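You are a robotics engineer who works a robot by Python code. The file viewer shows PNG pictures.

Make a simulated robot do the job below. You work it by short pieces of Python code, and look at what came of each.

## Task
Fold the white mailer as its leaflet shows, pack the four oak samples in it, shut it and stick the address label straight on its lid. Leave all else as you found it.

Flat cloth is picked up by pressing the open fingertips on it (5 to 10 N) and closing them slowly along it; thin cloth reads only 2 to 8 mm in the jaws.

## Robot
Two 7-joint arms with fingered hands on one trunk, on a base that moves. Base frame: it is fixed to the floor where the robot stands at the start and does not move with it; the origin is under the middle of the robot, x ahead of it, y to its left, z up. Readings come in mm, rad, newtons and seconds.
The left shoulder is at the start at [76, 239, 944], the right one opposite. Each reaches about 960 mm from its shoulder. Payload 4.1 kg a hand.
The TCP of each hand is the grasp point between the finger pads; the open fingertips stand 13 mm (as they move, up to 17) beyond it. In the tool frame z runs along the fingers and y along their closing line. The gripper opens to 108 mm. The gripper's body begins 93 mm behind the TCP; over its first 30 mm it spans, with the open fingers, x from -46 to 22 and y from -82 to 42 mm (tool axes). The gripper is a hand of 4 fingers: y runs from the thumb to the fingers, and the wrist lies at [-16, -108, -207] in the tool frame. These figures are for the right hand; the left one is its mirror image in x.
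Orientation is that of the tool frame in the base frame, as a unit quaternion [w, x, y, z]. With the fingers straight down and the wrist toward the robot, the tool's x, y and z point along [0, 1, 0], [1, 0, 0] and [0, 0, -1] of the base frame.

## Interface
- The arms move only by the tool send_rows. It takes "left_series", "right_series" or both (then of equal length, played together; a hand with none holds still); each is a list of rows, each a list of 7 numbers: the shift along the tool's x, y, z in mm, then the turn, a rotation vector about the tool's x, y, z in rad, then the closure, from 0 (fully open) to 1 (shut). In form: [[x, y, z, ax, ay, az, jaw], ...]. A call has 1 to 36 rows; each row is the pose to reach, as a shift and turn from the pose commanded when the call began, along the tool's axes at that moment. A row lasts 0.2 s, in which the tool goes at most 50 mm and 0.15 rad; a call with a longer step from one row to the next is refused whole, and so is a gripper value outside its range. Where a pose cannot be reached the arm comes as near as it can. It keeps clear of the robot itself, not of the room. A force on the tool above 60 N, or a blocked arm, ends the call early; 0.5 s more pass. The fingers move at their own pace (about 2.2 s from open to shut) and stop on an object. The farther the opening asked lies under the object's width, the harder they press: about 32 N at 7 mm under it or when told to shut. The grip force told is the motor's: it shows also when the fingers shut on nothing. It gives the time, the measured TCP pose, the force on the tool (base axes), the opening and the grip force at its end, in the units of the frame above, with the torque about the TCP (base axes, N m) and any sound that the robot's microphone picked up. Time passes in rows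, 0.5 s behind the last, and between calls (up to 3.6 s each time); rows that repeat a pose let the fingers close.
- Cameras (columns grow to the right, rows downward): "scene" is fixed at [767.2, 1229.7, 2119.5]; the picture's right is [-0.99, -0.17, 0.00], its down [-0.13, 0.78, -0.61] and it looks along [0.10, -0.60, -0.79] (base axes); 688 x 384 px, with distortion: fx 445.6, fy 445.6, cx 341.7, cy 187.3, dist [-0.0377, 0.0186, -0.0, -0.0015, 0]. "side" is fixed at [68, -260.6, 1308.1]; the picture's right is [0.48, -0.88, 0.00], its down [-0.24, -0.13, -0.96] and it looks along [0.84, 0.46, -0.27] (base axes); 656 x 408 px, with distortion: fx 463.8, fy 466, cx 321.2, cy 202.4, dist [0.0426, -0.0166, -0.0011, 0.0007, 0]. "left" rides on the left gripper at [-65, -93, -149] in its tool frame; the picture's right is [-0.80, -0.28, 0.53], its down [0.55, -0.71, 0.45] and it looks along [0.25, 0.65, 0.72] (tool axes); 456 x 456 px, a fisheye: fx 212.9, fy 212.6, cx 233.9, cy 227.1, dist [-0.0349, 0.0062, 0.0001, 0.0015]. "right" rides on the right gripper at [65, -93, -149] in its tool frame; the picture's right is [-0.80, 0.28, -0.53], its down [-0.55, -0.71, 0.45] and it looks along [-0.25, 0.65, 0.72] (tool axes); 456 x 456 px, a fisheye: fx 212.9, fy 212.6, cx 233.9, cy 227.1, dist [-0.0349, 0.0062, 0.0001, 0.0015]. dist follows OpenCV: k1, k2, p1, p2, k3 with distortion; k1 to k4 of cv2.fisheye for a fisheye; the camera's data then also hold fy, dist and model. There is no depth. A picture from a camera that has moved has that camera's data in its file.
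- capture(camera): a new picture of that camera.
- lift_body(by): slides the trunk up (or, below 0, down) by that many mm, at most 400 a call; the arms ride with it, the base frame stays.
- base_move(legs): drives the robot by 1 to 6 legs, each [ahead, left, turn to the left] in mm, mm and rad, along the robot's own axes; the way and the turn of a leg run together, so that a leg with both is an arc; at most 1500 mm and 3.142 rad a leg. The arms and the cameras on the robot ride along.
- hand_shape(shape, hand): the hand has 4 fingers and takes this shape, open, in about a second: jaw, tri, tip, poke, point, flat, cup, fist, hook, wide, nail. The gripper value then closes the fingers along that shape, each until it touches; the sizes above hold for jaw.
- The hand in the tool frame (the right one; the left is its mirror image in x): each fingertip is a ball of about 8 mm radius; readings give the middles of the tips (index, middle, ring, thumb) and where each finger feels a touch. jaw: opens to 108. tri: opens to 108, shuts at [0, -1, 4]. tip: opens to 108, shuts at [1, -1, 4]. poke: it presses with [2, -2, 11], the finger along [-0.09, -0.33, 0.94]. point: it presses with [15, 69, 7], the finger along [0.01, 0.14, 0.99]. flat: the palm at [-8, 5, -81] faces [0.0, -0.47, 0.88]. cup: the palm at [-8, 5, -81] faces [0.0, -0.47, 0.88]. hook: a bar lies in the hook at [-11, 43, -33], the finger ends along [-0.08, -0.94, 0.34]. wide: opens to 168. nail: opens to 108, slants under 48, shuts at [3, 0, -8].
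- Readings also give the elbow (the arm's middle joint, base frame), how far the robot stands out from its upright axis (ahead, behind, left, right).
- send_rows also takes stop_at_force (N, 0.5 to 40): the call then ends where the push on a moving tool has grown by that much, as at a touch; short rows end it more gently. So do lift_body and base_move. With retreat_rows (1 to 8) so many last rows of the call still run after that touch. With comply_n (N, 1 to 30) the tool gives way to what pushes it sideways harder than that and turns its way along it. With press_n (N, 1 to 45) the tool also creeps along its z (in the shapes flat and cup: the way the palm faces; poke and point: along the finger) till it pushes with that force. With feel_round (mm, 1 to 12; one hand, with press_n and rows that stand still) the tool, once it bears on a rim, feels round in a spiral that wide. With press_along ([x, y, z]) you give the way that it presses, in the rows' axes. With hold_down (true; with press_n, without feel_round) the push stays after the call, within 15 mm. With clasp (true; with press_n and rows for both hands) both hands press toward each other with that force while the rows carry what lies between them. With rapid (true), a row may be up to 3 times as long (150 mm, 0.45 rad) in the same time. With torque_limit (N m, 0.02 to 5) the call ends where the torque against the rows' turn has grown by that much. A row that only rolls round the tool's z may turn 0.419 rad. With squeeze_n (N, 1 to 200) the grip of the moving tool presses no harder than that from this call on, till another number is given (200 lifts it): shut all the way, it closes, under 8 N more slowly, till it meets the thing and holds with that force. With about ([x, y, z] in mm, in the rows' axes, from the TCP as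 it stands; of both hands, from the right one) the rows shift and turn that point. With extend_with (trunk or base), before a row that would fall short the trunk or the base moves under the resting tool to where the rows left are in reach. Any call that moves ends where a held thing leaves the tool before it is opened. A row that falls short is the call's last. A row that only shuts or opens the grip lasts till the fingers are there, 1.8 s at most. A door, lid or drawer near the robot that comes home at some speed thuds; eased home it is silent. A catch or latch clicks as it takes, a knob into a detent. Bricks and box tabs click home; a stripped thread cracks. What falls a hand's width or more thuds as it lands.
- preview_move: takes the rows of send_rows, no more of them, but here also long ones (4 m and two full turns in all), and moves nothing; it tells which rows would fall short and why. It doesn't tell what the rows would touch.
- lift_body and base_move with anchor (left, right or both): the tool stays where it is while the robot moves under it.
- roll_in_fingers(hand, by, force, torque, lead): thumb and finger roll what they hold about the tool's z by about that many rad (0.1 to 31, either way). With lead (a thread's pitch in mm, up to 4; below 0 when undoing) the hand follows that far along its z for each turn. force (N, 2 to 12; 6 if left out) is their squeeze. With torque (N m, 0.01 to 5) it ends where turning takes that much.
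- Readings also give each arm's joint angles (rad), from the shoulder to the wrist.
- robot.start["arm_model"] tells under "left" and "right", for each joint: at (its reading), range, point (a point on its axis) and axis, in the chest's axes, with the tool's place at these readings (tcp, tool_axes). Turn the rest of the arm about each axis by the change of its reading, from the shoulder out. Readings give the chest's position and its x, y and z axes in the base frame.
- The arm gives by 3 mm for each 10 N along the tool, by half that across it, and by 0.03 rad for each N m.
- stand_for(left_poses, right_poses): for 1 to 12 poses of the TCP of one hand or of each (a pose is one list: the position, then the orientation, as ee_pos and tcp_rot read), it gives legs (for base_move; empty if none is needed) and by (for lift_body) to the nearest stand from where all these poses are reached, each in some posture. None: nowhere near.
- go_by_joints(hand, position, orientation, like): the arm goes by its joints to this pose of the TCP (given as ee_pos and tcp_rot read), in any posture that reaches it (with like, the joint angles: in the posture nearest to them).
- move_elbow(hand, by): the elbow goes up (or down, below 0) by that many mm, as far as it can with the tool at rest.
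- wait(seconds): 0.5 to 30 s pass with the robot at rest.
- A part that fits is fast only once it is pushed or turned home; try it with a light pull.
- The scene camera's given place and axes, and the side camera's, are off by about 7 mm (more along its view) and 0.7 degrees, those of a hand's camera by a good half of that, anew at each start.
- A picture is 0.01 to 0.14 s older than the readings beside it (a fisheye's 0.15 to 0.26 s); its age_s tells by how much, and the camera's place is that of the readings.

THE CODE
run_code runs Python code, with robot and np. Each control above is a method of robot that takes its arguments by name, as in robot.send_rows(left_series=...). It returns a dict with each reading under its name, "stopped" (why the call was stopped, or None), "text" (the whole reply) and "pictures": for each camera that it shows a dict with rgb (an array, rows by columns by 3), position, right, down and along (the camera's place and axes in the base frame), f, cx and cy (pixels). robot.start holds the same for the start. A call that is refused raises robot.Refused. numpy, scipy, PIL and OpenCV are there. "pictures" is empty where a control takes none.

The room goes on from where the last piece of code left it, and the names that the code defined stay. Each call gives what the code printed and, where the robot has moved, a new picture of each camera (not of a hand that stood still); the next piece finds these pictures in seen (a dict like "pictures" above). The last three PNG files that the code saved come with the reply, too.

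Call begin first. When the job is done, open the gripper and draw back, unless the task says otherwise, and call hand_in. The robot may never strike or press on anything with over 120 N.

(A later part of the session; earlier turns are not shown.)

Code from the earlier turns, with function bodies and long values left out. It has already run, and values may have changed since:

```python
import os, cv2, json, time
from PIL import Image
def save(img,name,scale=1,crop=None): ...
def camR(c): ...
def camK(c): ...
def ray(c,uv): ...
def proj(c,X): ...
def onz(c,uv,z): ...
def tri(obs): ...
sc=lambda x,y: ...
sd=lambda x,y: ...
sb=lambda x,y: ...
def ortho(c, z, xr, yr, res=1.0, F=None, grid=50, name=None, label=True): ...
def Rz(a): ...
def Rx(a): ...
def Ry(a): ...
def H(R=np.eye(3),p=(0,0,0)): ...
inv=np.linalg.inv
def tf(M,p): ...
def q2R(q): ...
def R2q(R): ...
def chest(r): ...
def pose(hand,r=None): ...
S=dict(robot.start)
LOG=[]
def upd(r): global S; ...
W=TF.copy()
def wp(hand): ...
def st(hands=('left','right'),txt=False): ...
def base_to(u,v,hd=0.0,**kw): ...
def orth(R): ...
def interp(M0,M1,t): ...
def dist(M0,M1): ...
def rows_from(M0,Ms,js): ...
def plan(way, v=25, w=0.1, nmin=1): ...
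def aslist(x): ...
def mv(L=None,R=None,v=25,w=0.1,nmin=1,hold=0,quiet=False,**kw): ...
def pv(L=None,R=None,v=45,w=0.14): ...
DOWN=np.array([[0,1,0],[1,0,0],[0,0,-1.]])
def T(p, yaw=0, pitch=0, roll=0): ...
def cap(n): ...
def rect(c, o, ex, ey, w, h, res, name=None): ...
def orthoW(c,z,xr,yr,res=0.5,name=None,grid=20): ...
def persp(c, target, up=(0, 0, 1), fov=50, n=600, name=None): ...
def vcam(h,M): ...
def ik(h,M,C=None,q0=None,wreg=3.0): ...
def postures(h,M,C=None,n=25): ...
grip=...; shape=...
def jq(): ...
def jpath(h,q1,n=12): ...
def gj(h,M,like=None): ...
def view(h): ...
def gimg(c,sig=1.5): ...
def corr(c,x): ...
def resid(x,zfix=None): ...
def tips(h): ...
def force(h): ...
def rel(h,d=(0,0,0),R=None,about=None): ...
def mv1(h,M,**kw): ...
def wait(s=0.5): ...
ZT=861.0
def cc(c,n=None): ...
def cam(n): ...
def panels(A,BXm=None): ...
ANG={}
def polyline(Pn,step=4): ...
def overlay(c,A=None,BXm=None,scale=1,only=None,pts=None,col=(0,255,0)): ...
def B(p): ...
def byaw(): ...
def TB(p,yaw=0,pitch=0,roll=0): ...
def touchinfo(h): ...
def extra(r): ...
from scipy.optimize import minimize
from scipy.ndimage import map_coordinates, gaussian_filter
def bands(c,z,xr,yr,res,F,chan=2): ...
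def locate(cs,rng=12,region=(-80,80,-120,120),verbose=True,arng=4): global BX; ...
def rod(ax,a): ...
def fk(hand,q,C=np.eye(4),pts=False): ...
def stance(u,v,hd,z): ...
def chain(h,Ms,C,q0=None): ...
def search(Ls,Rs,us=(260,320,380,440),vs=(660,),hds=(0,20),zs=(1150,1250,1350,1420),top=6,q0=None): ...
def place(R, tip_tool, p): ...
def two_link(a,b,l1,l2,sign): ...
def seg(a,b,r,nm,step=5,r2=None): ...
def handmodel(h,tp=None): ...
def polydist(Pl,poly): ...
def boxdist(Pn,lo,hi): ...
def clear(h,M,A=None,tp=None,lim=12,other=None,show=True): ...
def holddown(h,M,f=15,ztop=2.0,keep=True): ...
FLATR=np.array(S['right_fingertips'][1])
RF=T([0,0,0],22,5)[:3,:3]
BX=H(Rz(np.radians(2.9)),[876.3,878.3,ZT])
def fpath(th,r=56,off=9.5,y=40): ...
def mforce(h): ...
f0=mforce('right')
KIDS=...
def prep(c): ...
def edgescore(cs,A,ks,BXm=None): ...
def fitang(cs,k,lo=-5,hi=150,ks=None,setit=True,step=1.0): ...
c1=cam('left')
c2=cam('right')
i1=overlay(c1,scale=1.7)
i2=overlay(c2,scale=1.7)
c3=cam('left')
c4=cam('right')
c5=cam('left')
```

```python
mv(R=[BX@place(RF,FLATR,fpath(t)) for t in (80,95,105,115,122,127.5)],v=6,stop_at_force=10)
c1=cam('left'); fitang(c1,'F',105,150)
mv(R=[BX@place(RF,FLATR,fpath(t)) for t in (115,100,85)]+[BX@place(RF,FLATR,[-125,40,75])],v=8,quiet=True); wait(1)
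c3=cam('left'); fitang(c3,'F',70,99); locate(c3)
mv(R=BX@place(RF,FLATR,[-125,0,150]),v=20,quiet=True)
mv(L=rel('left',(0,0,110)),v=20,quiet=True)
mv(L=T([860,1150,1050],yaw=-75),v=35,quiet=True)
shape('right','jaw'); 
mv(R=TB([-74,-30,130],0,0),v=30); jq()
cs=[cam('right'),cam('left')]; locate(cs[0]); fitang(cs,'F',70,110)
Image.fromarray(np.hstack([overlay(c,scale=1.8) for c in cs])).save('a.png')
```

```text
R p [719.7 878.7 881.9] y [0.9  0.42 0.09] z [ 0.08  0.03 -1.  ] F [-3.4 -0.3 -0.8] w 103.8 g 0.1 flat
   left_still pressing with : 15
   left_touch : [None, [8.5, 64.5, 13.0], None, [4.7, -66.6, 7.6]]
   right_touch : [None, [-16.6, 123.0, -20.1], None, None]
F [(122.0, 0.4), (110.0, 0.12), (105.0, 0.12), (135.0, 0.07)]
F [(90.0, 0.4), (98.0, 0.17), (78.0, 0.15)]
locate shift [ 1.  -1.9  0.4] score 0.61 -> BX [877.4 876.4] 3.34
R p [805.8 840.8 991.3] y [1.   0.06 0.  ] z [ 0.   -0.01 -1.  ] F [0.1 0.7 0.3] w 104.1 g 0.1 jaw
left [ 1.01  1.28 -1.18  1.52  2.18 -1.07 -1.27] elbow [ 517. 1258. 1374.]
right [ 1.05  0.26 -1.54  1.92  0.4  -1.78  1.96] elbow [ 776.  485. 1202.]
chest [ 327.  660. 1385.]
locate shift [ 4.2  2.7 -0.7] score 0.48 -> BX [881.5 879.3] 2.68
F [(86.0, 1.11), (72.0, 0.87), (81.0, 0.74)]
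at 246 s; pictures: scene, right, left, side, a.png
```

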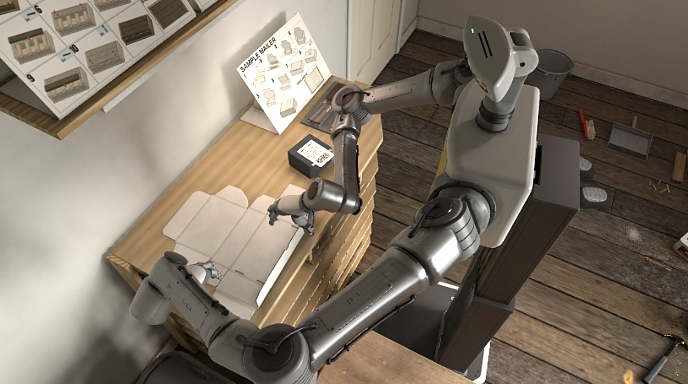

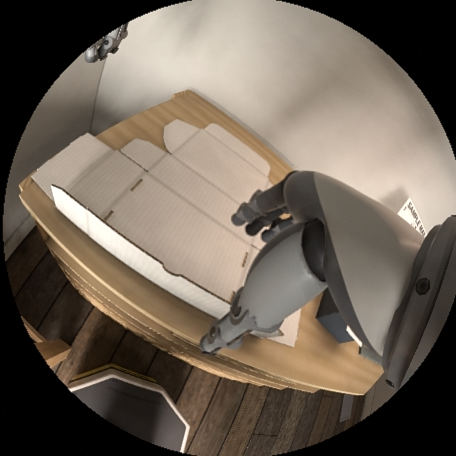

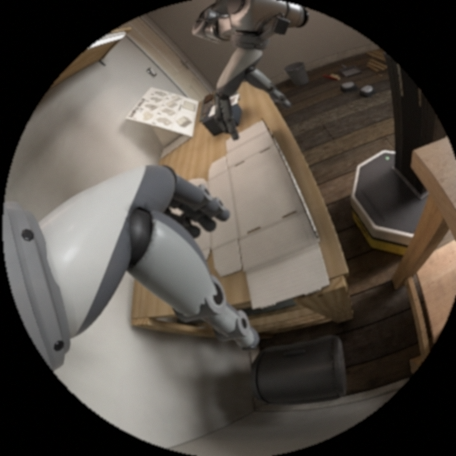

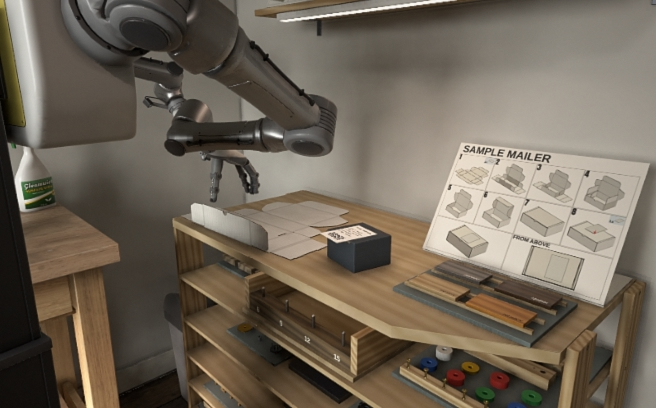

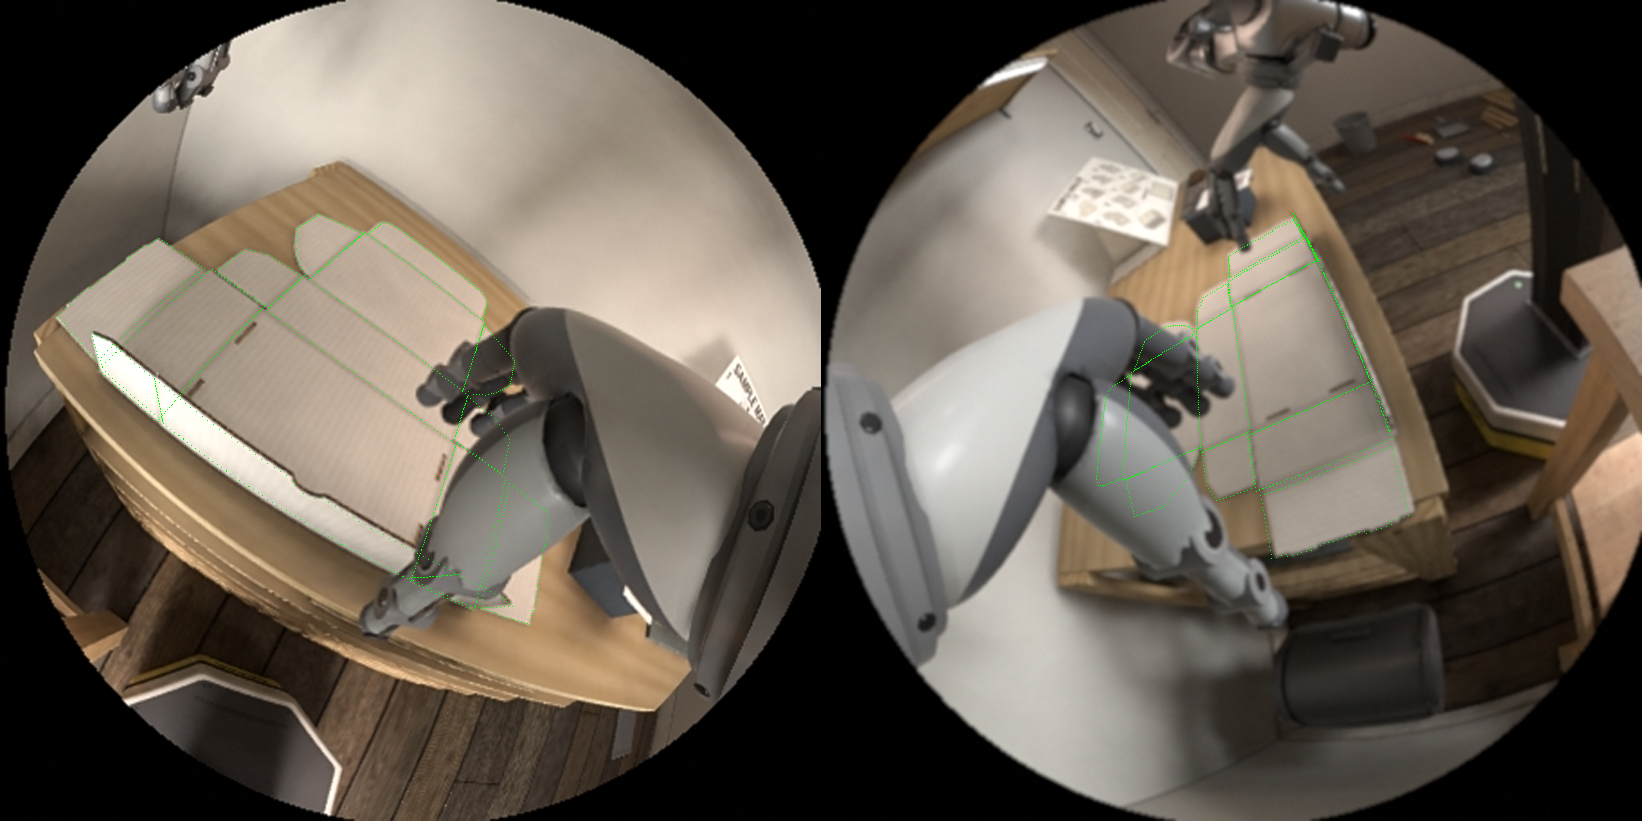

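```python
ANG['F']=88
BXt=H(Rz(np.radians(55)),[885,895,ZT])
Mg=TB([-75,-35,46],0,0); G=inv(BX)@Mg
pv(R=[Mg]+[interp(BX,BXt,t)@G for t in (0.33,0.66,1)])
grip('right',0.6,squeeze_n=10); print(S['right_width'],S['right_fingertips'])
mv(R=TB([-75,-35,95],0,0),v=15,quiet=True)
mv(R=Mg,v=10,stop_at_force=4)
mv(R=(None,1.0),nmin=5,hold=3,squeeze_n=10); print(S['right_fingertips'])
c=cam('right'); locate(c); Image.fromarray(overlay(c,scale=2,pts=tips('right'))).save('a.png')
```

```text
every row is in reach
right fingertips at the last pose, as now bent (base frame): [[1122.0, 549.0, 904.0], [1134.0, 535.0, 903.0], [1144.0, 520.0, 907.0], [1033.0, 463.0, 904.0]]
43.1 [[8.5, 29.3, 5.4], [-10.3, 29.1, 4.0], [-26.6, 30.8, -0.2], [-1.8, -30.5, 3.2]]
R p [808.8 840.5 908.6] y [ 1.    0.04 -0.01] z [-0.01 -0.   -1.  ] F [0.1 0.1 0.6] w 43.1 g 0.0 jaw
R p [808.2 840.5 908.4] y [ 1.    0.04 -0.01] z [-0.01 -0.   -1.  ] F [-0.3  0.4  0.6] w 4.8 g 10.1 jaw
   left_mean force : [0.0, 0.04, 0.04]
   right_mean force : [0.06, -0.05, -0.04]
   right_touch : [[8.0, 3.3, 3.1], [-9.2, 3.1, 4.0], [-26.4, 3.8, 0.5], [0.5, -0.5, 1.9]]
[[7.7, 8.1, 2.5], [-8.4, 9.4, 4.1], [-26.5, 9.5, -0.5], [0.3, -7.0, 1.7]]
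locate shift [ 2.5 -1.3 -0.1] score 0.29 -> BX [884.  878.1] 2.59
at 255 s; pictures: scene, right, side, a.png
```

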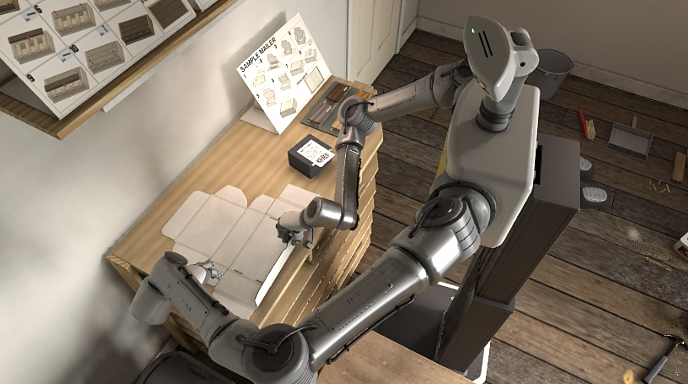

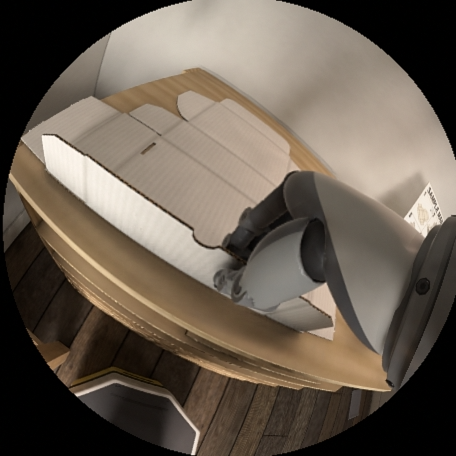

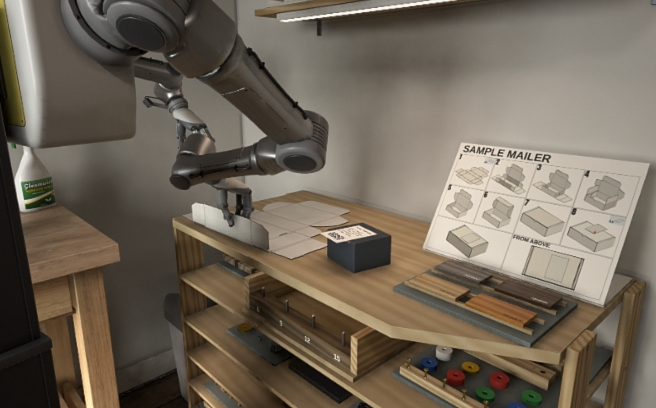

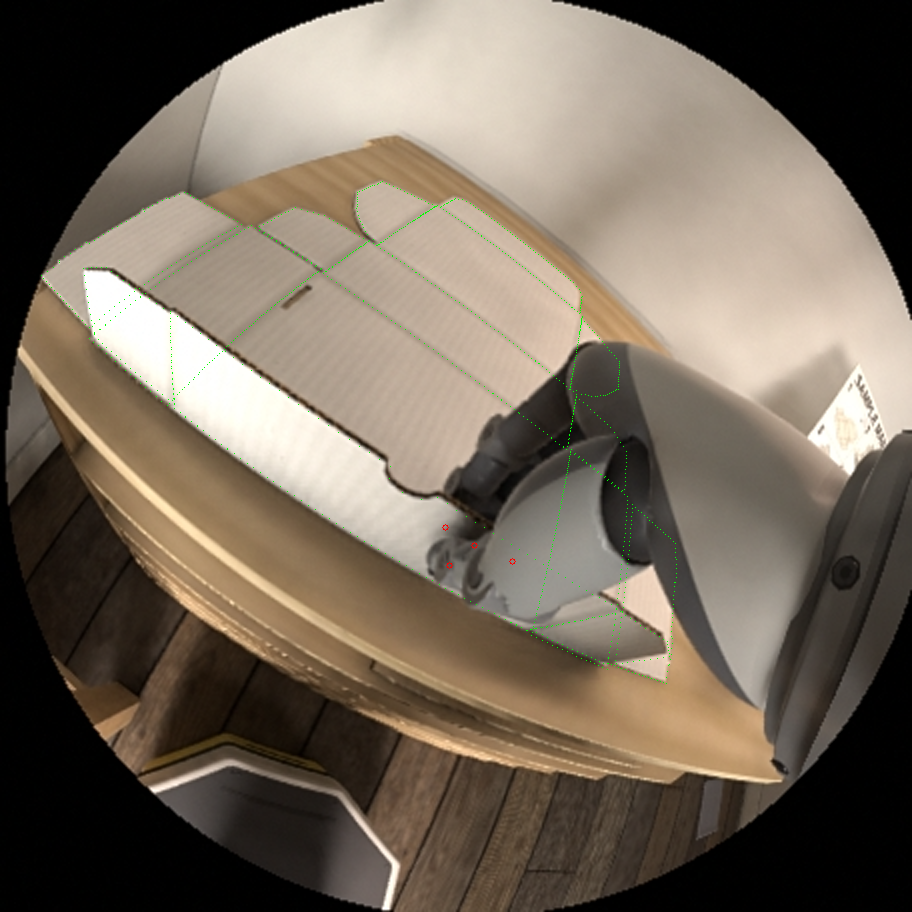

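```python
def slide(h,BXt,v=8,w=0.04,lift=0.5,f=8):
    global BX
    G=inv(BX)@wp(h); n=max(1,int(dist(BX,BXt)[1]/0.15)+1)
    r=mv1(h,[H(p=(0,0,lift))@interp(BX,BXt,t)@G for t in np.linspace(0,1,n+1)[1:]],v=v,w=w,stop_at_force=f)
    M=wp(h)@inv(G); BX=H(Rz(np.arctan2(M[1,0],M[0,0])),[*M[:2,3],ZT]); print('BX',BX[:2,3],byaw())
slide('right',BXt)
cs=[cam('right'),cam('left')]
Image.fromarray(np.hstack([overlay(c,scale=1.8) for c in cs])).save('a.png'); jq()
```

```text
R p [871.  814.  908.4] y [ 0.57  0.82 -0.  ] z [-0. -0. -1.] F [-0.   0.1  0.1] w 4.0 g 10.3 jaw
   right_touch : [[10.2, 4.2, 4.6], [-6.6, -1.2, 2.7], None, [-0.9, -1.3, 3.3]]
  off target right 3.2 0.004
BX [887.485 897.17 ] 54.942223735573
left [ 1.01  1.28 -1.18  1.52  2.18 -1.07 -1.27] elbow [ 519. 1261. 1374.]
right [ 1.17  0.51 -1.82  1.72  0.34 -0.7   1.34] elbow [ 811.  404. 1266.]
chest [ 328.  660. 1386.]
at 261 s; pictures: scene, right, side, a.png
```

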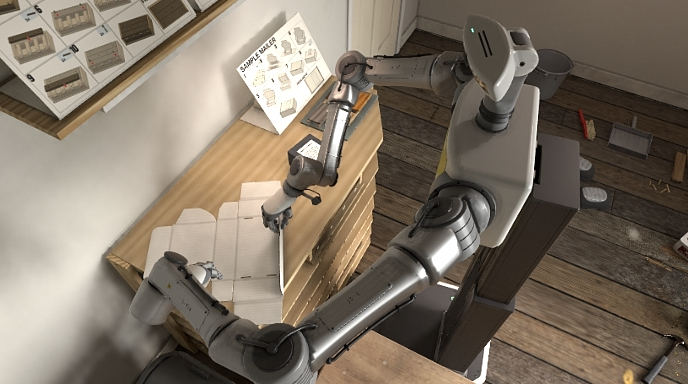

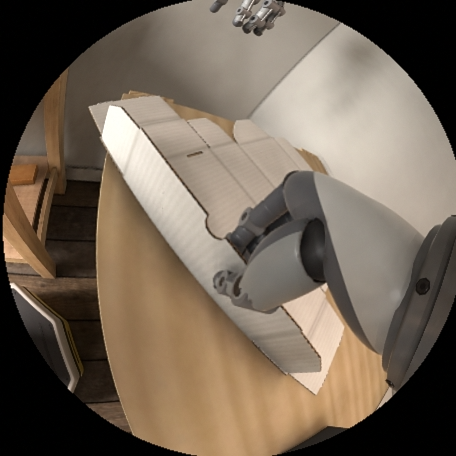

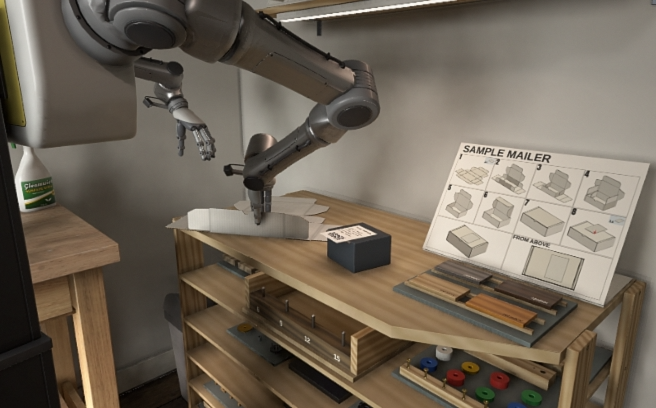

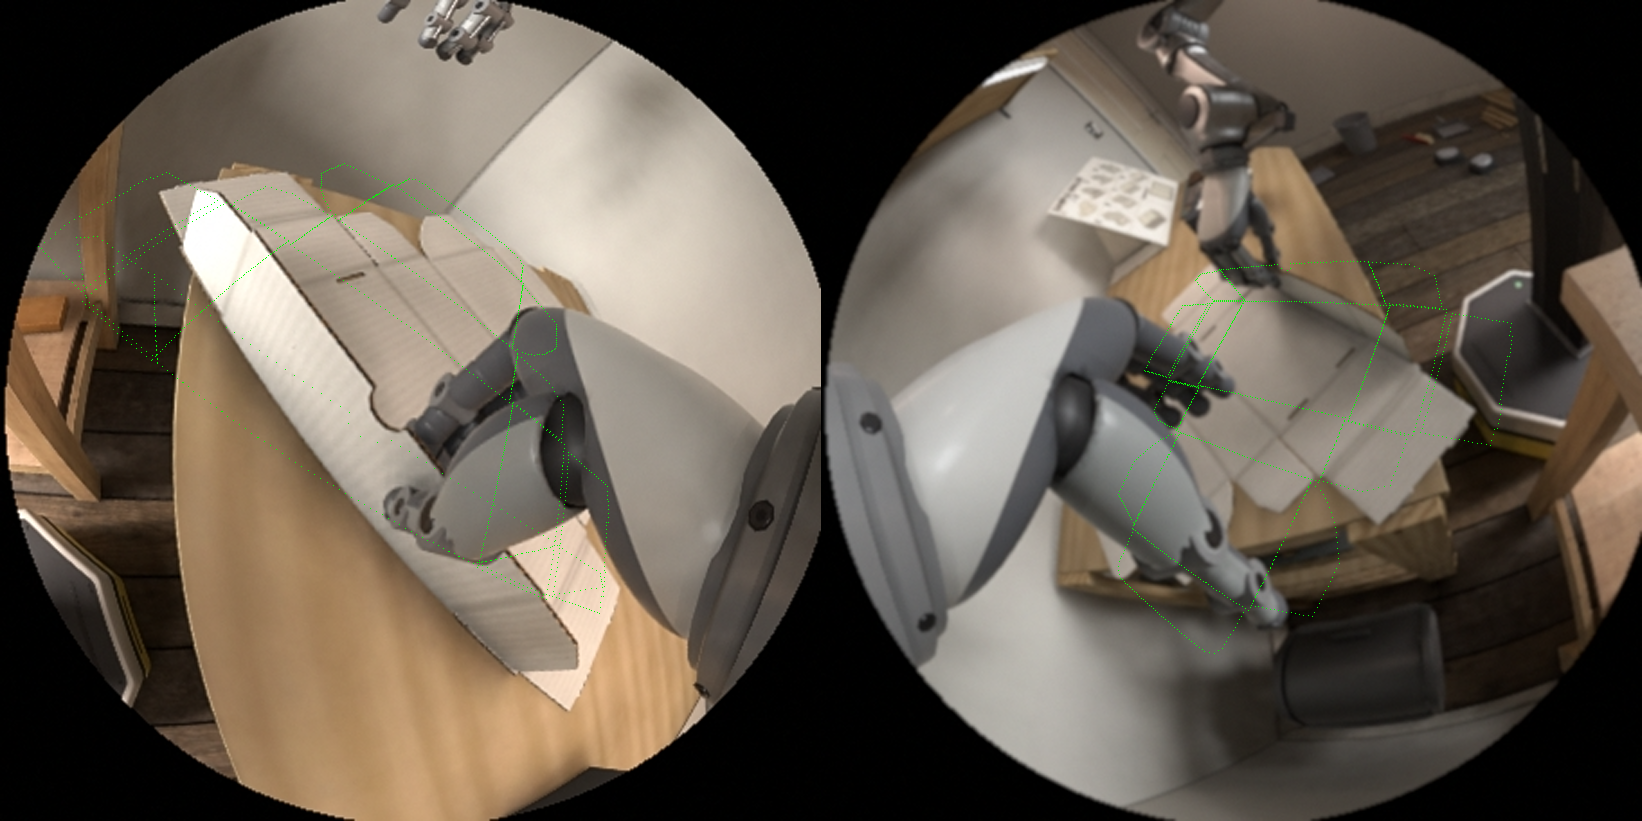

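```python
ALLK=[k for k in panels({}).keys()]
def outline(A,ks):
    Pp=panels(A,np.eye(4)); X=[];Tn=[]
    for k in ks:
        M,poly=Pp[k]
        for i in range(len(poly)):
            a,b=poly[i],poly[(i+1)%len(poly)]
            if k!='base' and abs(a[0])<1e-6 and abs(b[0])<1e-6: continue
            L=np.linalg.norm(b-a); n=max(1,int(L/5)); p=a+(b-a)*((np.arange(n)+.5)/n)[:,None]
            X.append(tf(M,p)); Tn.append(tf(M,p+(b-a)/L))
    for sx in(-1,1):
        for sy in(-1,1):
            if 'base' in ks:
                for yy in(106.3,110.7):
                    p=np.c_[sx*np.linspace(26,52,8),np.full(8,sy*yy),np.full(8,1.5)]; X.append(p); Tn.append(p+[1,0,0])
    return np.vstack(X),np.vstack(Tn)
def prep2(c,sig):
    k=('g',sig)
    if k not in c:
        g=np.log(c['rgb'].astype(np.float32)+10); g=cv2.GaussianBlur(g,(0,0),0.9)
        gx=cv2.Sobel(g,cv2.CV_32F,1,0)/8; gy=cv2.Sobel(g,cv2.CV_32F,0,1)/8
        a=(gx*gx).sum(2); b=(gx*gy).sum(2); d=(gy*gy).sum(2); m=np.sqrt(a+d)+1e-6; wgt=np.tanh(m/0.08)/m**2
        J=np.dstack([(a-d)*wgt,2*b*wgt]).astype(np.float32)
        c[k]=cv2.GaussianBlur(J,(0,0),sig) if sig>0 else J
    return c[k]
def escore(cs,X,Tn,sig):
    s=0
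    for c in cs:
        J=prep2(c,sig); uv=proj(c,X); d=proj(c,Tn)-uv; d/=np.linalg.norm(d,axis=1)[:,None]+1e-9
        hh,ww=J.shape[:2]; ok=(uv[:,0]>2)&(uv[:,0]<ww-3)&(uv[:,1]>2)&(uv[:,1]<hh-3)
        if c['model']=='fisheye': ok&=np.hypot(uv[:,0]-c['cx'],uv[:,1]-c['cy'])<222
        if not ok.any(): continue
        u=uv[ok]; d=d[ok]; j0=map_coordinates(J[...,0],[u[:,1],u[:,0]],order=1); j1=map_coordinates(J[...,1],[u[:,1],u[:,0]],order=1)
        s+=np.maximum(-(j0*(d[:,0]**2-d[:,1]**2)+j1*2*d[:,0]*d[:,1]),0).sum()/len(X)
    return s
def fitpose(cs,rng=12,arng=4,ks=None,step=6,astep=2,pivot=(0,0)):
    global BX
    if not isinstance(cs,list): cs=[cs]
    X,Tn=outline(ANG,ks or ALLK)
    D=lambda p:H(p=(pivot[0]+p[0],pivot[1]+p[1],0))@H(Rz(np.radians(p[2])))@H(p=(-pivot[0],-pivot[1],0))
    def f(p,sig): M=W@BX@D(p); return -escore(cs,tf(M,X),tf(M,Tn),sig)
    G=np.array([(a,b,c_) for a in np.arange(-rng,rng+1,step) for b in np.arange(-rng,rng+1,step) for c_ in np.arange(-arng,arng+.1,astep)],float)
    s=np.array([f(p,2.0) for p in G]); best=None
    for i in np.argsort(s)[:4]:
        p=G[i]
        for sig,sz in((2.0,3),(0,1)):
            r=minimize(f,p,args=(sig,),method='Nelder-Mead',options=dict(xatol=.1,fatol=1e-4,initial_simplex=p+np.r_[np.zeros((1,3)),np.diag([sz,sz,sz/3])])); p=r.x
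        if best is None or r.fun<best.fun: best=r
    BX=BX@D(best.x); print('fitpose',best.x.round(1),'score',round(-best.fun,3),'-> BX',BX[:2,3].round(1),round(byaw(),2))
def show(cs,name='a.png',scale=1.8,**kw):
    ims=[]
    for c in cs:
        if c['model']=='fisheye': ims.append(overlay(c,scale=scale,**kw))
        else:
            u,v=proj(c,tf(W,B([30,0,50])))[0]; hw=114; im=overlay(c,scale=2*scale,**kw); n=int(round(456*scale))
            im=np.pad(im,((n,n),(n,n),(0,0))); x0=int(u*2*scale+n/2); y0=int(v*2*scale+n/2); ims.append(im[y0:y0+n,x0:x0+n])
    n=min(i.shape[0] for i in ims); ims=[i[:n,:n] for i in ims]
    if len(ims)==3: ims.append(0*ims[0])
    Image.fromarray(np.hstack(ims) if len(ims)<3 else np.vstack([np.hstack(ims[:2]),np.hstack(ims[2:4])])).save(name)
def cams(): return [cam(n) for n in('right','left','scene','side')]
BX=BX@H(p=(-75,-35,0))@H(Rz(np.radians(-25)))@H(p=(75,35,0))
cs=cams(); t0=time.time(); fitpose(cs,rng=6,arng=10,pivot=(-75,-35)); print(time.time()-t0); show(cs)
```

```text
fitpose [-6.6 -1.2  2.4] score 1.623 -> BX [912.6 881. ] 32.32
2.4098525047302246
at 261 s; pictures: a.png
```

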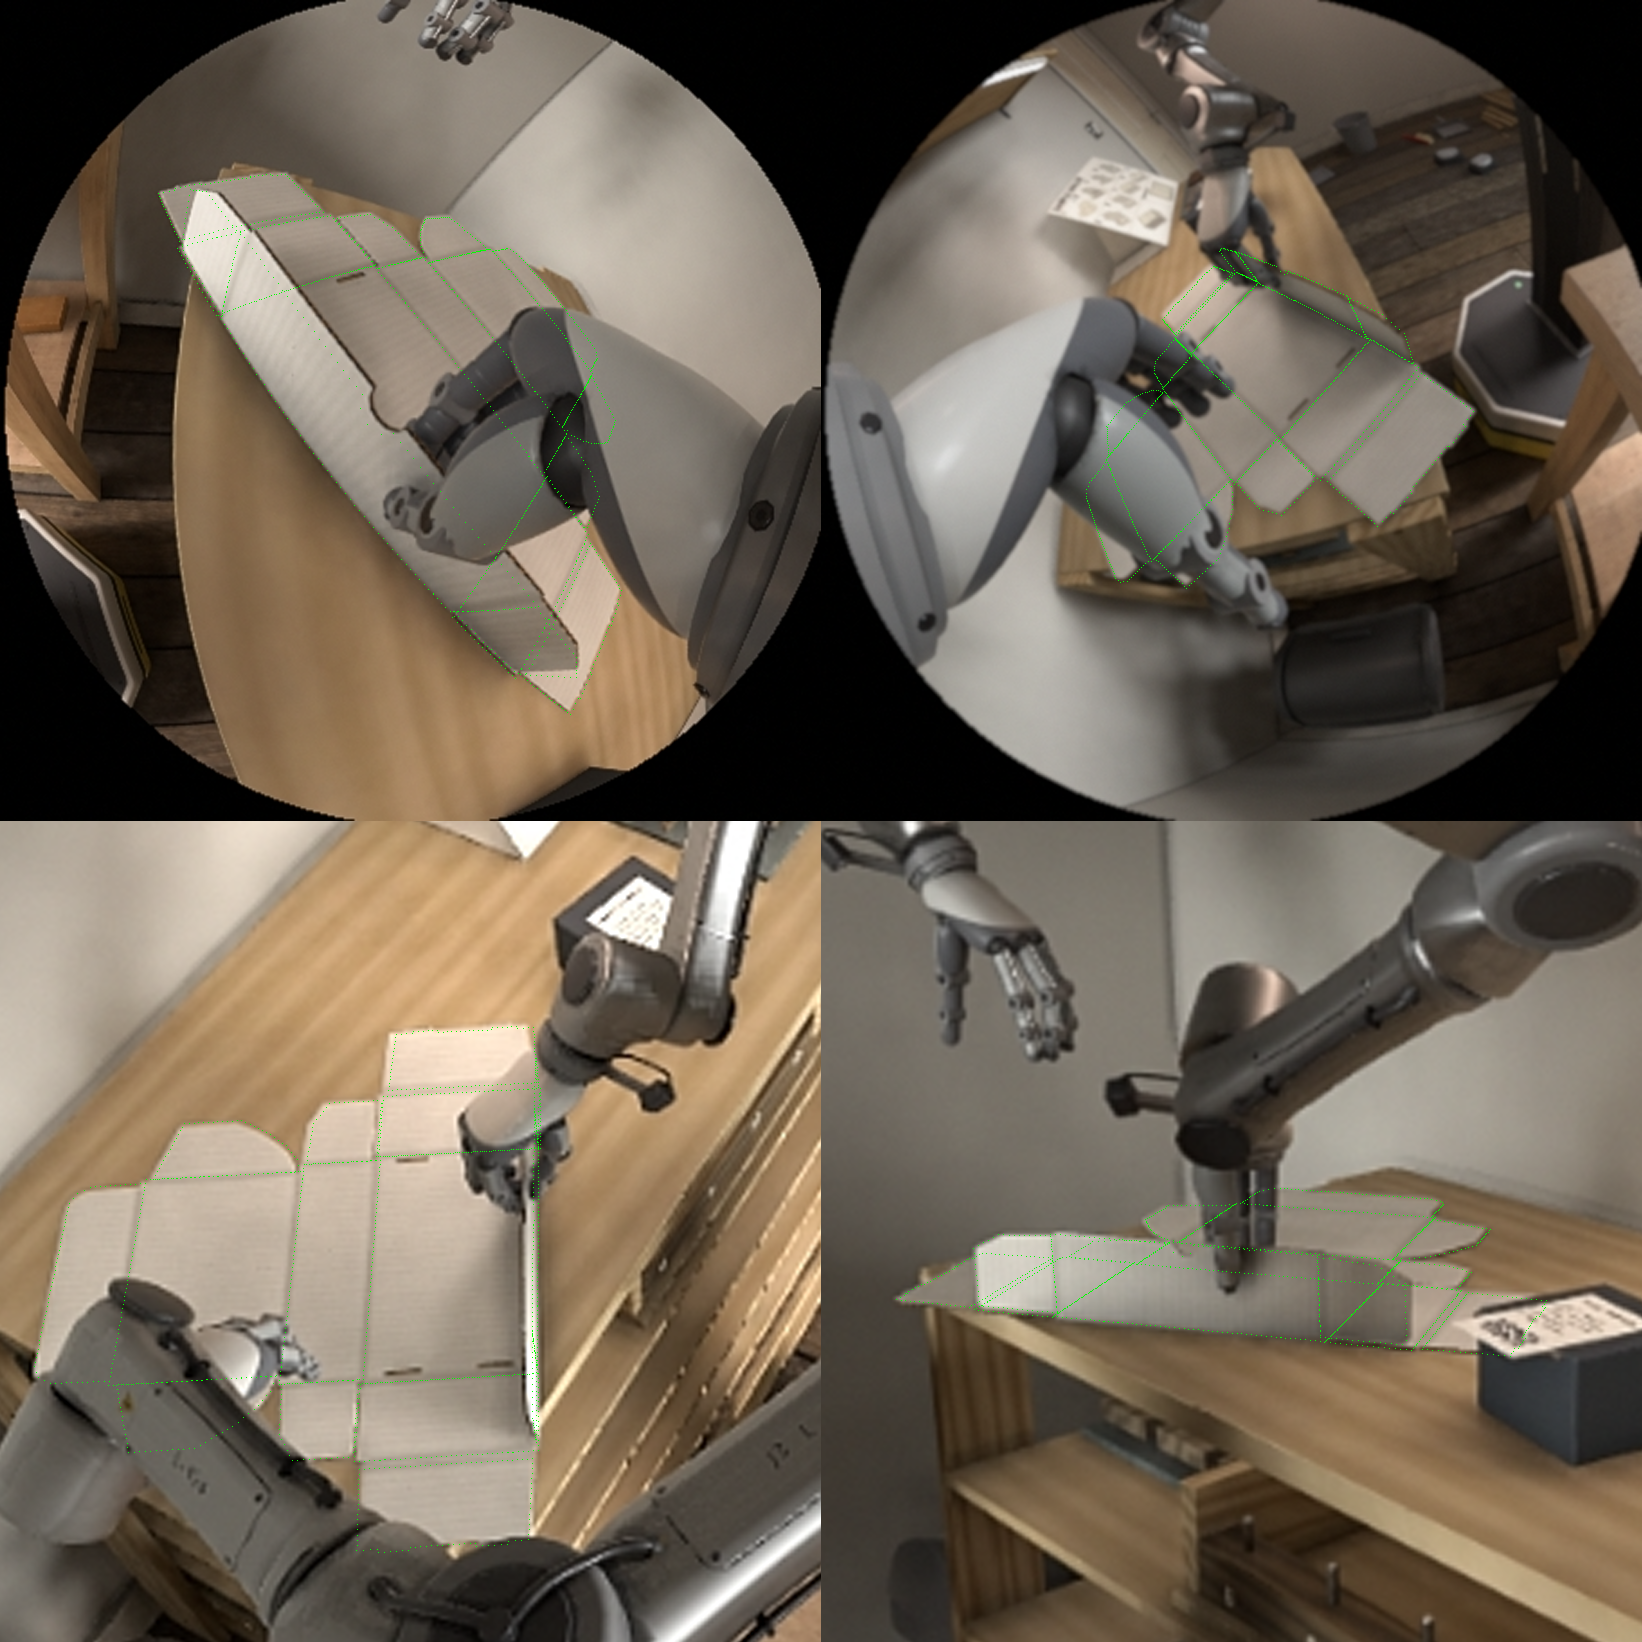

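```python
slide('right',H(Rz(np.radians(58)),[880,900,ZT]))
cs=cams(); fitpose(cs,rng=6,arng=10,pivot=(-75,-35)); show(cs)
```

```text
R p [871.7 820.9 908.6] y [ 0.16  0.99 -0.  ] z [ 0. -0. -1.] F [ 0.3 -0.1  0. ] w 3.9 g 10.0 jaw
   right_touch : [[8.6, 3.7, 3.7], [-7.7, -0.1, 2.4], None, [0.0, -0.7, 2.3]]
BX [880.145 899.412] 58.10738580010887
fitpose [ 4.5 -1.   5.6] score 1.485 -> BX [875.3 903.3] 63.74
at 264 s; pictures: scene, right, side, a.png
```

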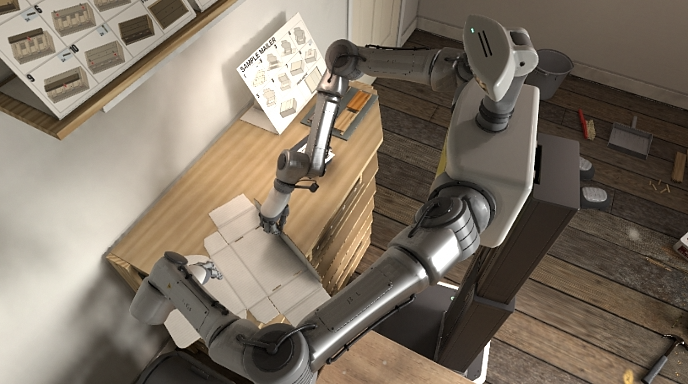

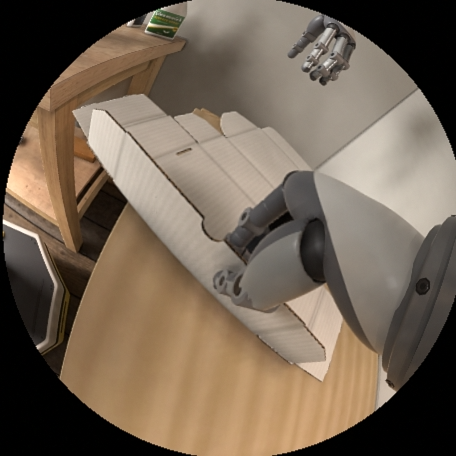

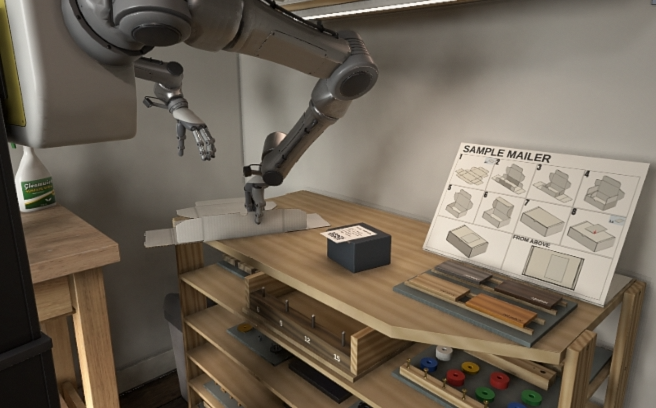

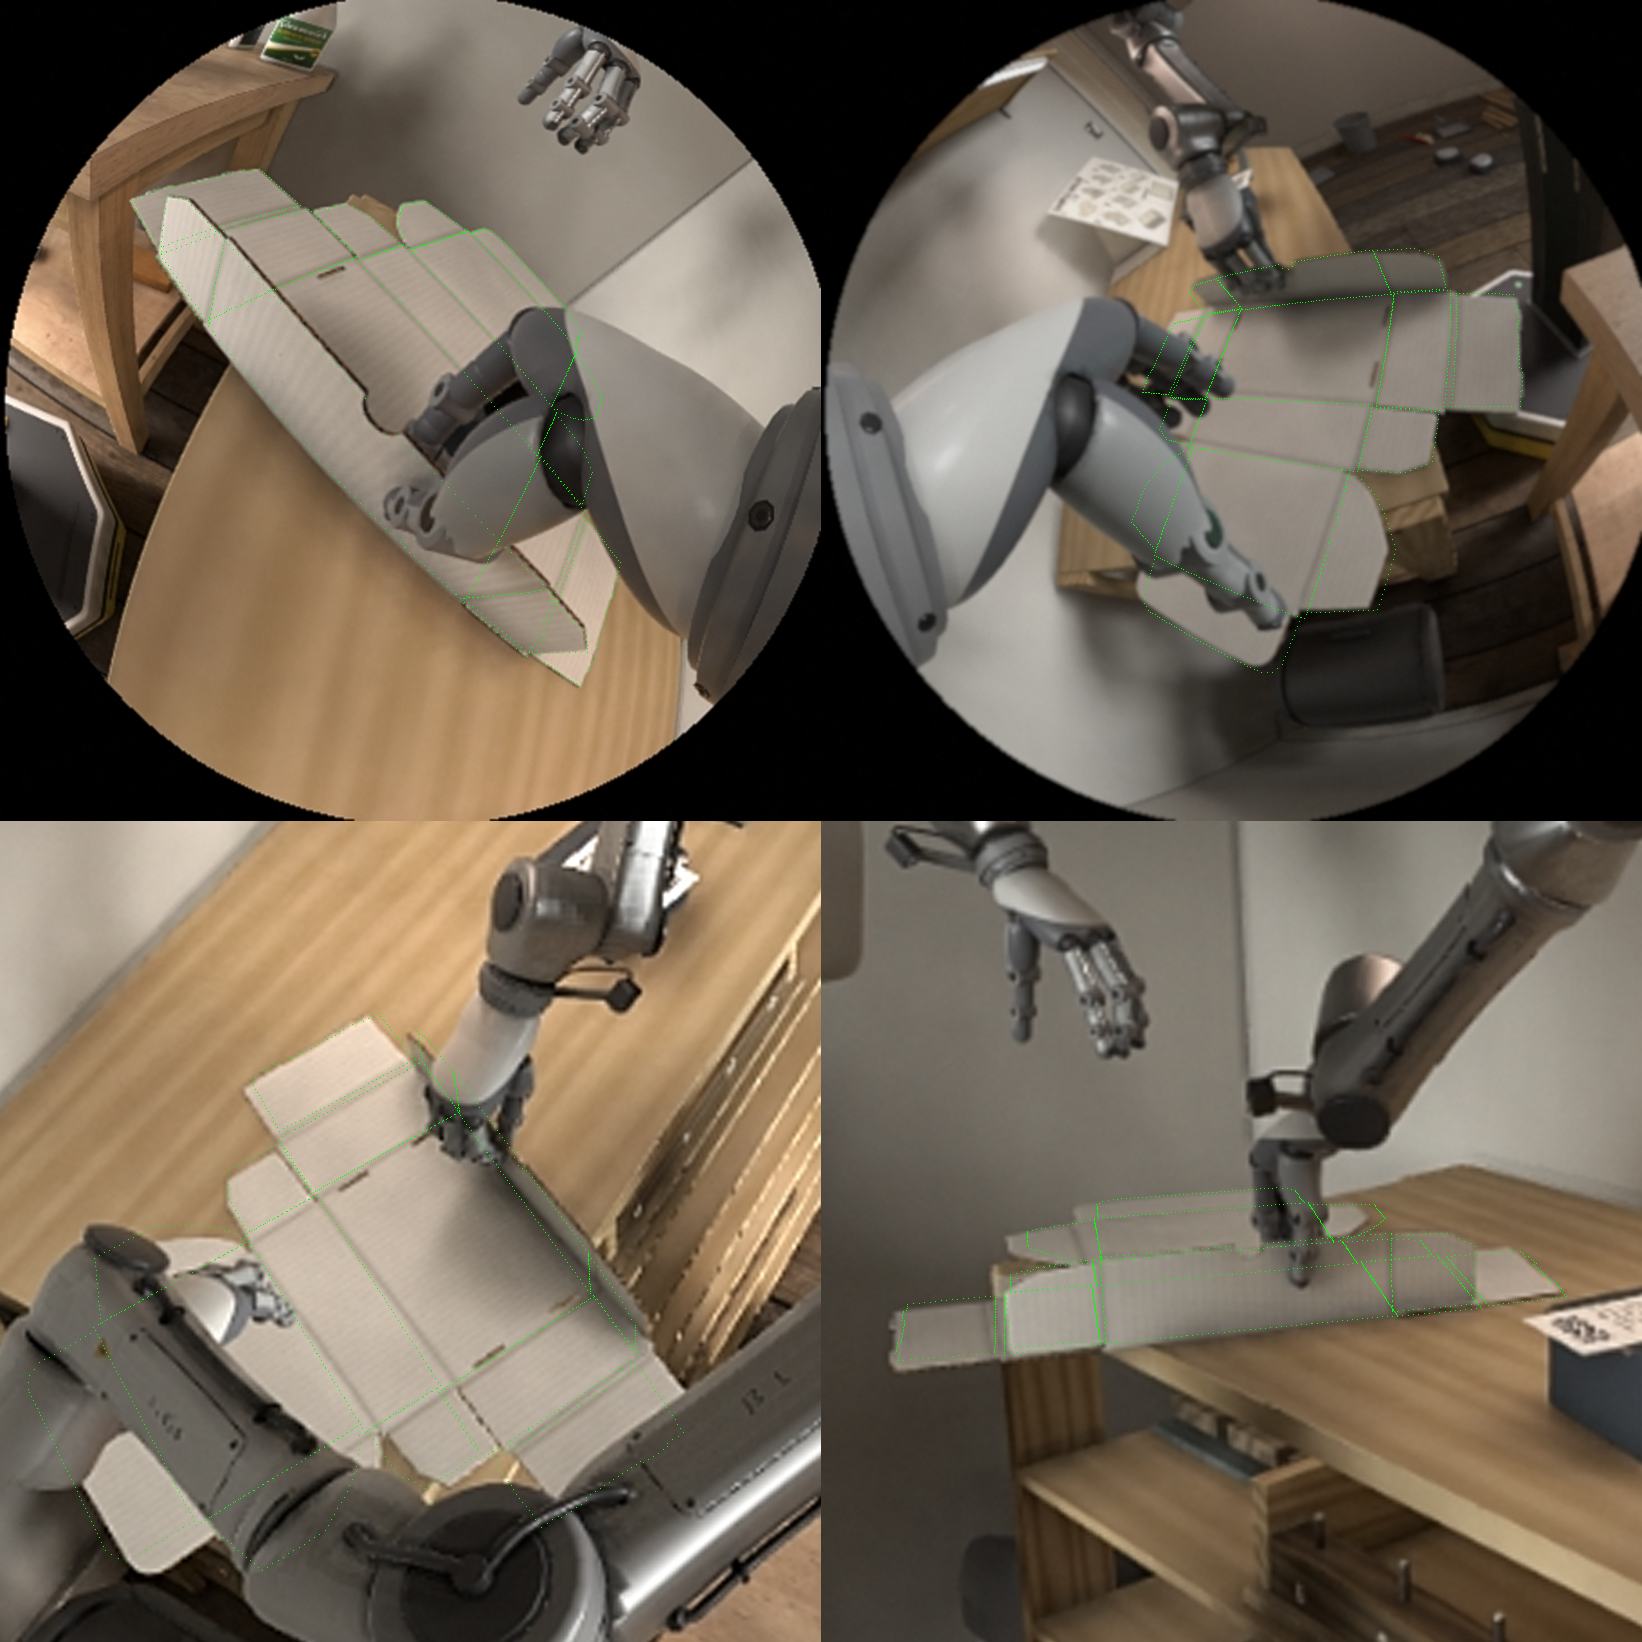

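```python
TJ0=np.array([[8.8,61.2,4.4],[-10.1,61.8,4.0],[-27.8,62.5,0.5],[-7.0,-60.5,2.3]]); TJ6=np.array([[8.5,29.3,5.4],[-10.3,29.1,4.0],[-26.6,30.8,-0.2],[-1.8,-30.5,3.2]]); TJ1=np.array([[9,7,4.5],[-10,7.5,4],[-27.5,8,0],[1,-8.5,3]])
def jawtips(h,j):
    t=TJ0+(TJ6-TJ0)*j/0.6 if j<=0.6 else TJ6+(TJ1-TJ6)*(j-0.6)/0.4
    return t*([-1,1,1] if h=='left' else 1)
def holdpose(h,x,y,yaw,tilt,tp):
    # tilt about the tool's y axis; pitch chosen so that the thumb and the lowest finger are level
    best=None
    for pit in np.arange(-14,14,0.25):
        R=Rz(np.radians(yaw))@Ry(-np.radians(pit))@Rx(np.radians(tilt))@DOWN; z=(tp@R.T)[:,2]; e=abs(z[:3].min()-1.0-z[3])
        if best is None or e<best[0]: best=(e,R,z)
    return BX@H(best[1],[x,y,2+8.5-best[2].min()])
res=[]
A2={**ANG,'K':128,'lid':4}
for j in (0.3,0.6):
  tp=jawtips('right',j)
  for yw in (10,25,40,55):
    for tilt in (-30,-20,-10,0):
      for x_ in (-30,-20,-10):
        M=holdpose('right',x_,0,yw,tilt,tp); o=clear('right',M,A2,tp,lim=60,show=False)
        o={k:v for k,v in o.items() if k.split('-')[1] not in('base','table','oL','oR')}
        res.append((min(o.values()),j,yw,tilt,x_,min(o,key=o.get)))
res.sort(reverse=True); print(*res[:10],sep='\n')
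```

```text
(-9.5, 0.3, 40, -30, -30, 'thumb-F')
(-10.2, 0.3, 55, -30, -30, 'thumb-F')
(-10.4, 0.6, 40, -30, -30, 'thumb-F')
(-10.8, 0.6, 25, -30, -30, 'palm-lid')
(-11.6, 0.6, 55, -30, -30, 'thumb-F')
(-11.8, 0.3, 25, -30, -30, 'palm-lid')
(-13.7, 0.6, 55, -30, -20, 'thumb-F')
(-13.7, 0.3, 55, -30, -20, 'thumb-F')
(-14.0, 0.6, 40, -30, -20, 'palm-lid')
(-14.7, 0.3, 40, -30, -20, 'palm-lid')
at 264 s; pictures: none, as the robot has not moved
```

```python
TFLAT=np.array([[12.6,103.7,-26.7],[-10.8,114.7,-21.2],[-35.4,105.0,-26.5],[14.8,53.0,-30.1]])
TPOINT=np.array([[15,68,0.],[-10.7,-9.4,-54.5],[-27.8,-10.8,-63.1],[11.5,35.5,-28.5]])
res=[]
for nm,tp,pits in(('shut',TJ1,(20,30,40,50)),('flat',TFLAT,(-35,-25,-15)),('point',TPOINT,(0,10,20,30))):
  for yw in (0,20,40):
    for pit in pits:
      for x_ in (-20,0,20,40):
        R=T([0,0,0],yw,pit)[:3,:3]; z=(tp@R.T); i=np.argmin(z[:,2]); M=BX@place(R,tp[i],[x_,0,10.5]); o=clear('right',M,A2,tp,lim=60,show=False)
        o={k:v for k,v in o.items() if k.split('-')[1] not in('base','table','oL','oR')}
        res.append((min(o.values()),nm,yw,pit,x_,min(o,key=o.get)))
res.sort(reverse=True); print(*res[:12],sep='\n')
```

```text
(-6.1, 'flat', 20, -15, -20, 'idx-F')
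(-6.8, 'point', 0, 10, 40, 'thumb-F')
(-6.9, 'flat', 0, -15, -20, 'thumb-F')
(-9.3, 'point', 20, 10, -20, 'thumb-F')
(-9.5, 'point', 0, 10, 0, 'mid-F')
(-9.9, 'point', 0, 0, -20, 'ring-F')
(-10.1, 'point', 0, 20, 0, 'thumb-F')
(-10.2, 'point', 40, 20, -20, 'thumb-F')
(-10.2, 'point', 20, 20, 0, 'thumb-F')
(-10.4, 'flat', 0, -15, 0, 'thumb-F')
(-10.7, 'point', 20, 20, -20, 'idx-F')
(-10.7, 'point', 20, 0, -20, 'thumb-F')
at 264 s; pictures: none, as the robot has not moved
```

```python
TFLATL=TFLAT*[-1,1,1]
def kpath(th,r,y,off=9.5):
    t=np.radians(th); return np.array([73.5+r*np.cos(t)+off*np.sin(t),y,1+r*np.sin(t)-off*np.cos(t)])
def LK(p,yaw=-140,pit=22): return BX@place(T([0,0,0],yaw,pit)[:3,:3],TFLATL[1],p)
A1={**ANG,'K':103,'lid':4}
for yw in (20,35,50):
  for tilt in (-10,0):
    for j in (0.0,0.3,0.6):
        tp=jawtips('right',j); best=None
        for x_ in range(-30,20,5):
            M=holdpose('right',x_,10,yw,tilt,tp); o=clear('right',M,A1,tp,lim=60,show=False)
            o={k:v for k,v in o.items() if k.split('-')[1] not in('base','table','oL','oR')}
            c_=(min(o.values()),x_,min(o,key=o.get)); best=c_ if best is None else max(best,c_)
        print(yw,tilt,j,best)
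KP=[(0,175,65),(15,165,60),(30,145,55),(45,118,45),(60,92,35),(75,70,25),(88,62,20),(100,60,20)]
for th,r_,y_ in KP: clear('left',LK(kpath(th,r_,y_)),{**ANG,'K':th},TFLATL,lim=8)
clear('left',LK([250,65,-40]),ANG,TFLATL,lim=15)
Ls=[LK([350,160,-40]),LK([250,65,-40])]+[LK(kpath(*k)) for k in KP[1::2]]
Rs=[holdpose('right',-10,10,35,0,jawtips('right',0.3))]
search(Ls,Rs,us=(380,450),hds=(0,15,30),zs=(1050,1150,1250,1350));
```

```text
20 -10 0.0 (0.1, -10, 'thumb-F')
20 -10 0.3 (0.6, -5, 'ring-lid')
20 -10 0.6 (5.7, -5, 'ring-lid')
20 0 0.0 (0.9, -10, 'thumb-F')
20 0 0.3 (2.8, -10, 'ring-K')
20 0 0.6 (7.7, -10, 'ring-K')
35 -10 0.0 (2.7, -10, 'ring-K')
35 -10 0.3 (4.0, -10, 'thumb-F')
35 -10 0.6 (7.9, -10, 'thumb-F')
35 0 0.0 (4.8, -15, 'thumb-F')
35 0 0.3 (5.3, -15, 'thumb-F')
35 0 0.6 (10.2, -15, 'palm-lid')
50 -10 0.0 (8.2, -10, 'ring-K')
50 -10 0.3 (10.5, -10, 'ring-lid')
50 -10 0.6 (13.4, -10, 'thumb-F')
50 0 0.0 (11.1, -20, 'thumb-F')
50 0 0.3 (9.9, -20, 'thumb-F')
50 0 0.6 (12.7, -20, 'palm-lid')
l {'ring-lid': -8.1, 'idx-lid': -7.3, 'mid-lid': -10.3, 'ring-tuck': -10.0, 'mid-tuck': -6.6, 'idx-wL': -10.2, 'mid-wL': -2.6}
l {'ring-lid': -0.4, 'idx-lid': -5.2, 'mid-lid': -7.4, 'palm-tuck': 0.9, 'ring-tuck': -6.1, 'mid-tuck': -7.6, 'idx-wL': -7.7, 'mid-wL': -3.5}
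l {'idx-lid': -3.1, 'mid-lid': 0.6, 'idx-wL': 0.6, 'mid-wL': 6.9}
l {'idx-lid': -4.1, 'mid-lid': 0.6}
l {'idx-lid': -4.8, 'mid-lid': 0.6}
l {'idx-K': -5.2, 'mid-K': 0.5, 'idx-lid': -5.0, 'mid-lid': 0.5}
l {'idx-K': -5.2, 'mid-K': 0.5, 'idx-lid': -0.3, 'mid-lid': 3.8}
l {'idx-K': -4.9, 'mid-K': 0.5, 'idx-lid': 0.6, 'mid-lid': 5.2}
l {'mid-lid': 12.7, 'palm-tuck': 8.9, 'ring-tuck': 5.3, 'mid-tuck': 11.3}
(380, 660, 0, 1050, array([-1.12,  0.37]), array([ 917., 1244.]))
(450, 660, 15, 1050, array([-1.14,  0.31]), array([ 916., 1108.]))
(450, 660, 15, 1150, array([-1.21,  0.36]), array([ 978., 1108.]))
(380, 660, 15, 1050, array([-1.35,  0.13]), array([ 922., 1292.]))
(380, 660, 0, 1150, array([-1.72,  0.19]), array([ 979., 1293.]))
(380, 660, 30, 1050, array([-2.71,  0.25]), array([ 935., 1102.]))
at 264 s; pictures: none, as the robot has not moved
```

```python
for yw in(-100,-115,-130):
  for pit in(0,15):
    Ls=[LK([260,150,-45],yw,pit),LK([255,85,-40],yw,pit)]+[LK(kpath(*k),yw,pit) for k in KP[1::2]]
    print(yw,pit); search(Ls,Rs,us=(330,450),hds=(0,20),zs=(1150,1300),top=2);
```

```text
-100 0
(330, 660, 20, 1300, array([0.45, 0.59]), array([1094., 1184.]))
(330, 660, 20, 1150, array([0.28, 0.53]), array([1036., 1190.]))
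-100 15
(330, 660, 20, 1300, array([0.52, 0.59]), array([1031., 1184.]))
(330, 660, 0, 1300, array([0.36, 0.43]), array([1024., 1242.]))
-115 0
(330, 660, 20, 1300, array([0.62, 0.59]), array([1104., 1184.]))
(330, 660, 20, 1150, array([0.47, 0.53]), array([1031., 1190.]))
-115 15
(330, 660, 20, 1150, array([0.51, 0.53]), array([ 969., 1190.]))
(330, 660, 0, 1300, array([0.54, 0.43]), array([1056., 1242.]))
-130 0
(330, 660, 20, 1150, array([0.55, 0.53]), array([1052., 1190.]))
(450, 660, 20, 1300, array([0.48, 0.52]), array([1115., 1118.]))
-130 15
(450, 660, 0, 1300, array([0.45, 0.58]), array([1080., 1135.]))
(330, 660, 0, 1150, array([0.42, 0.44]), array([1000., 1232.]))
at 264 s; pictures: none, as the robot has not moved
```

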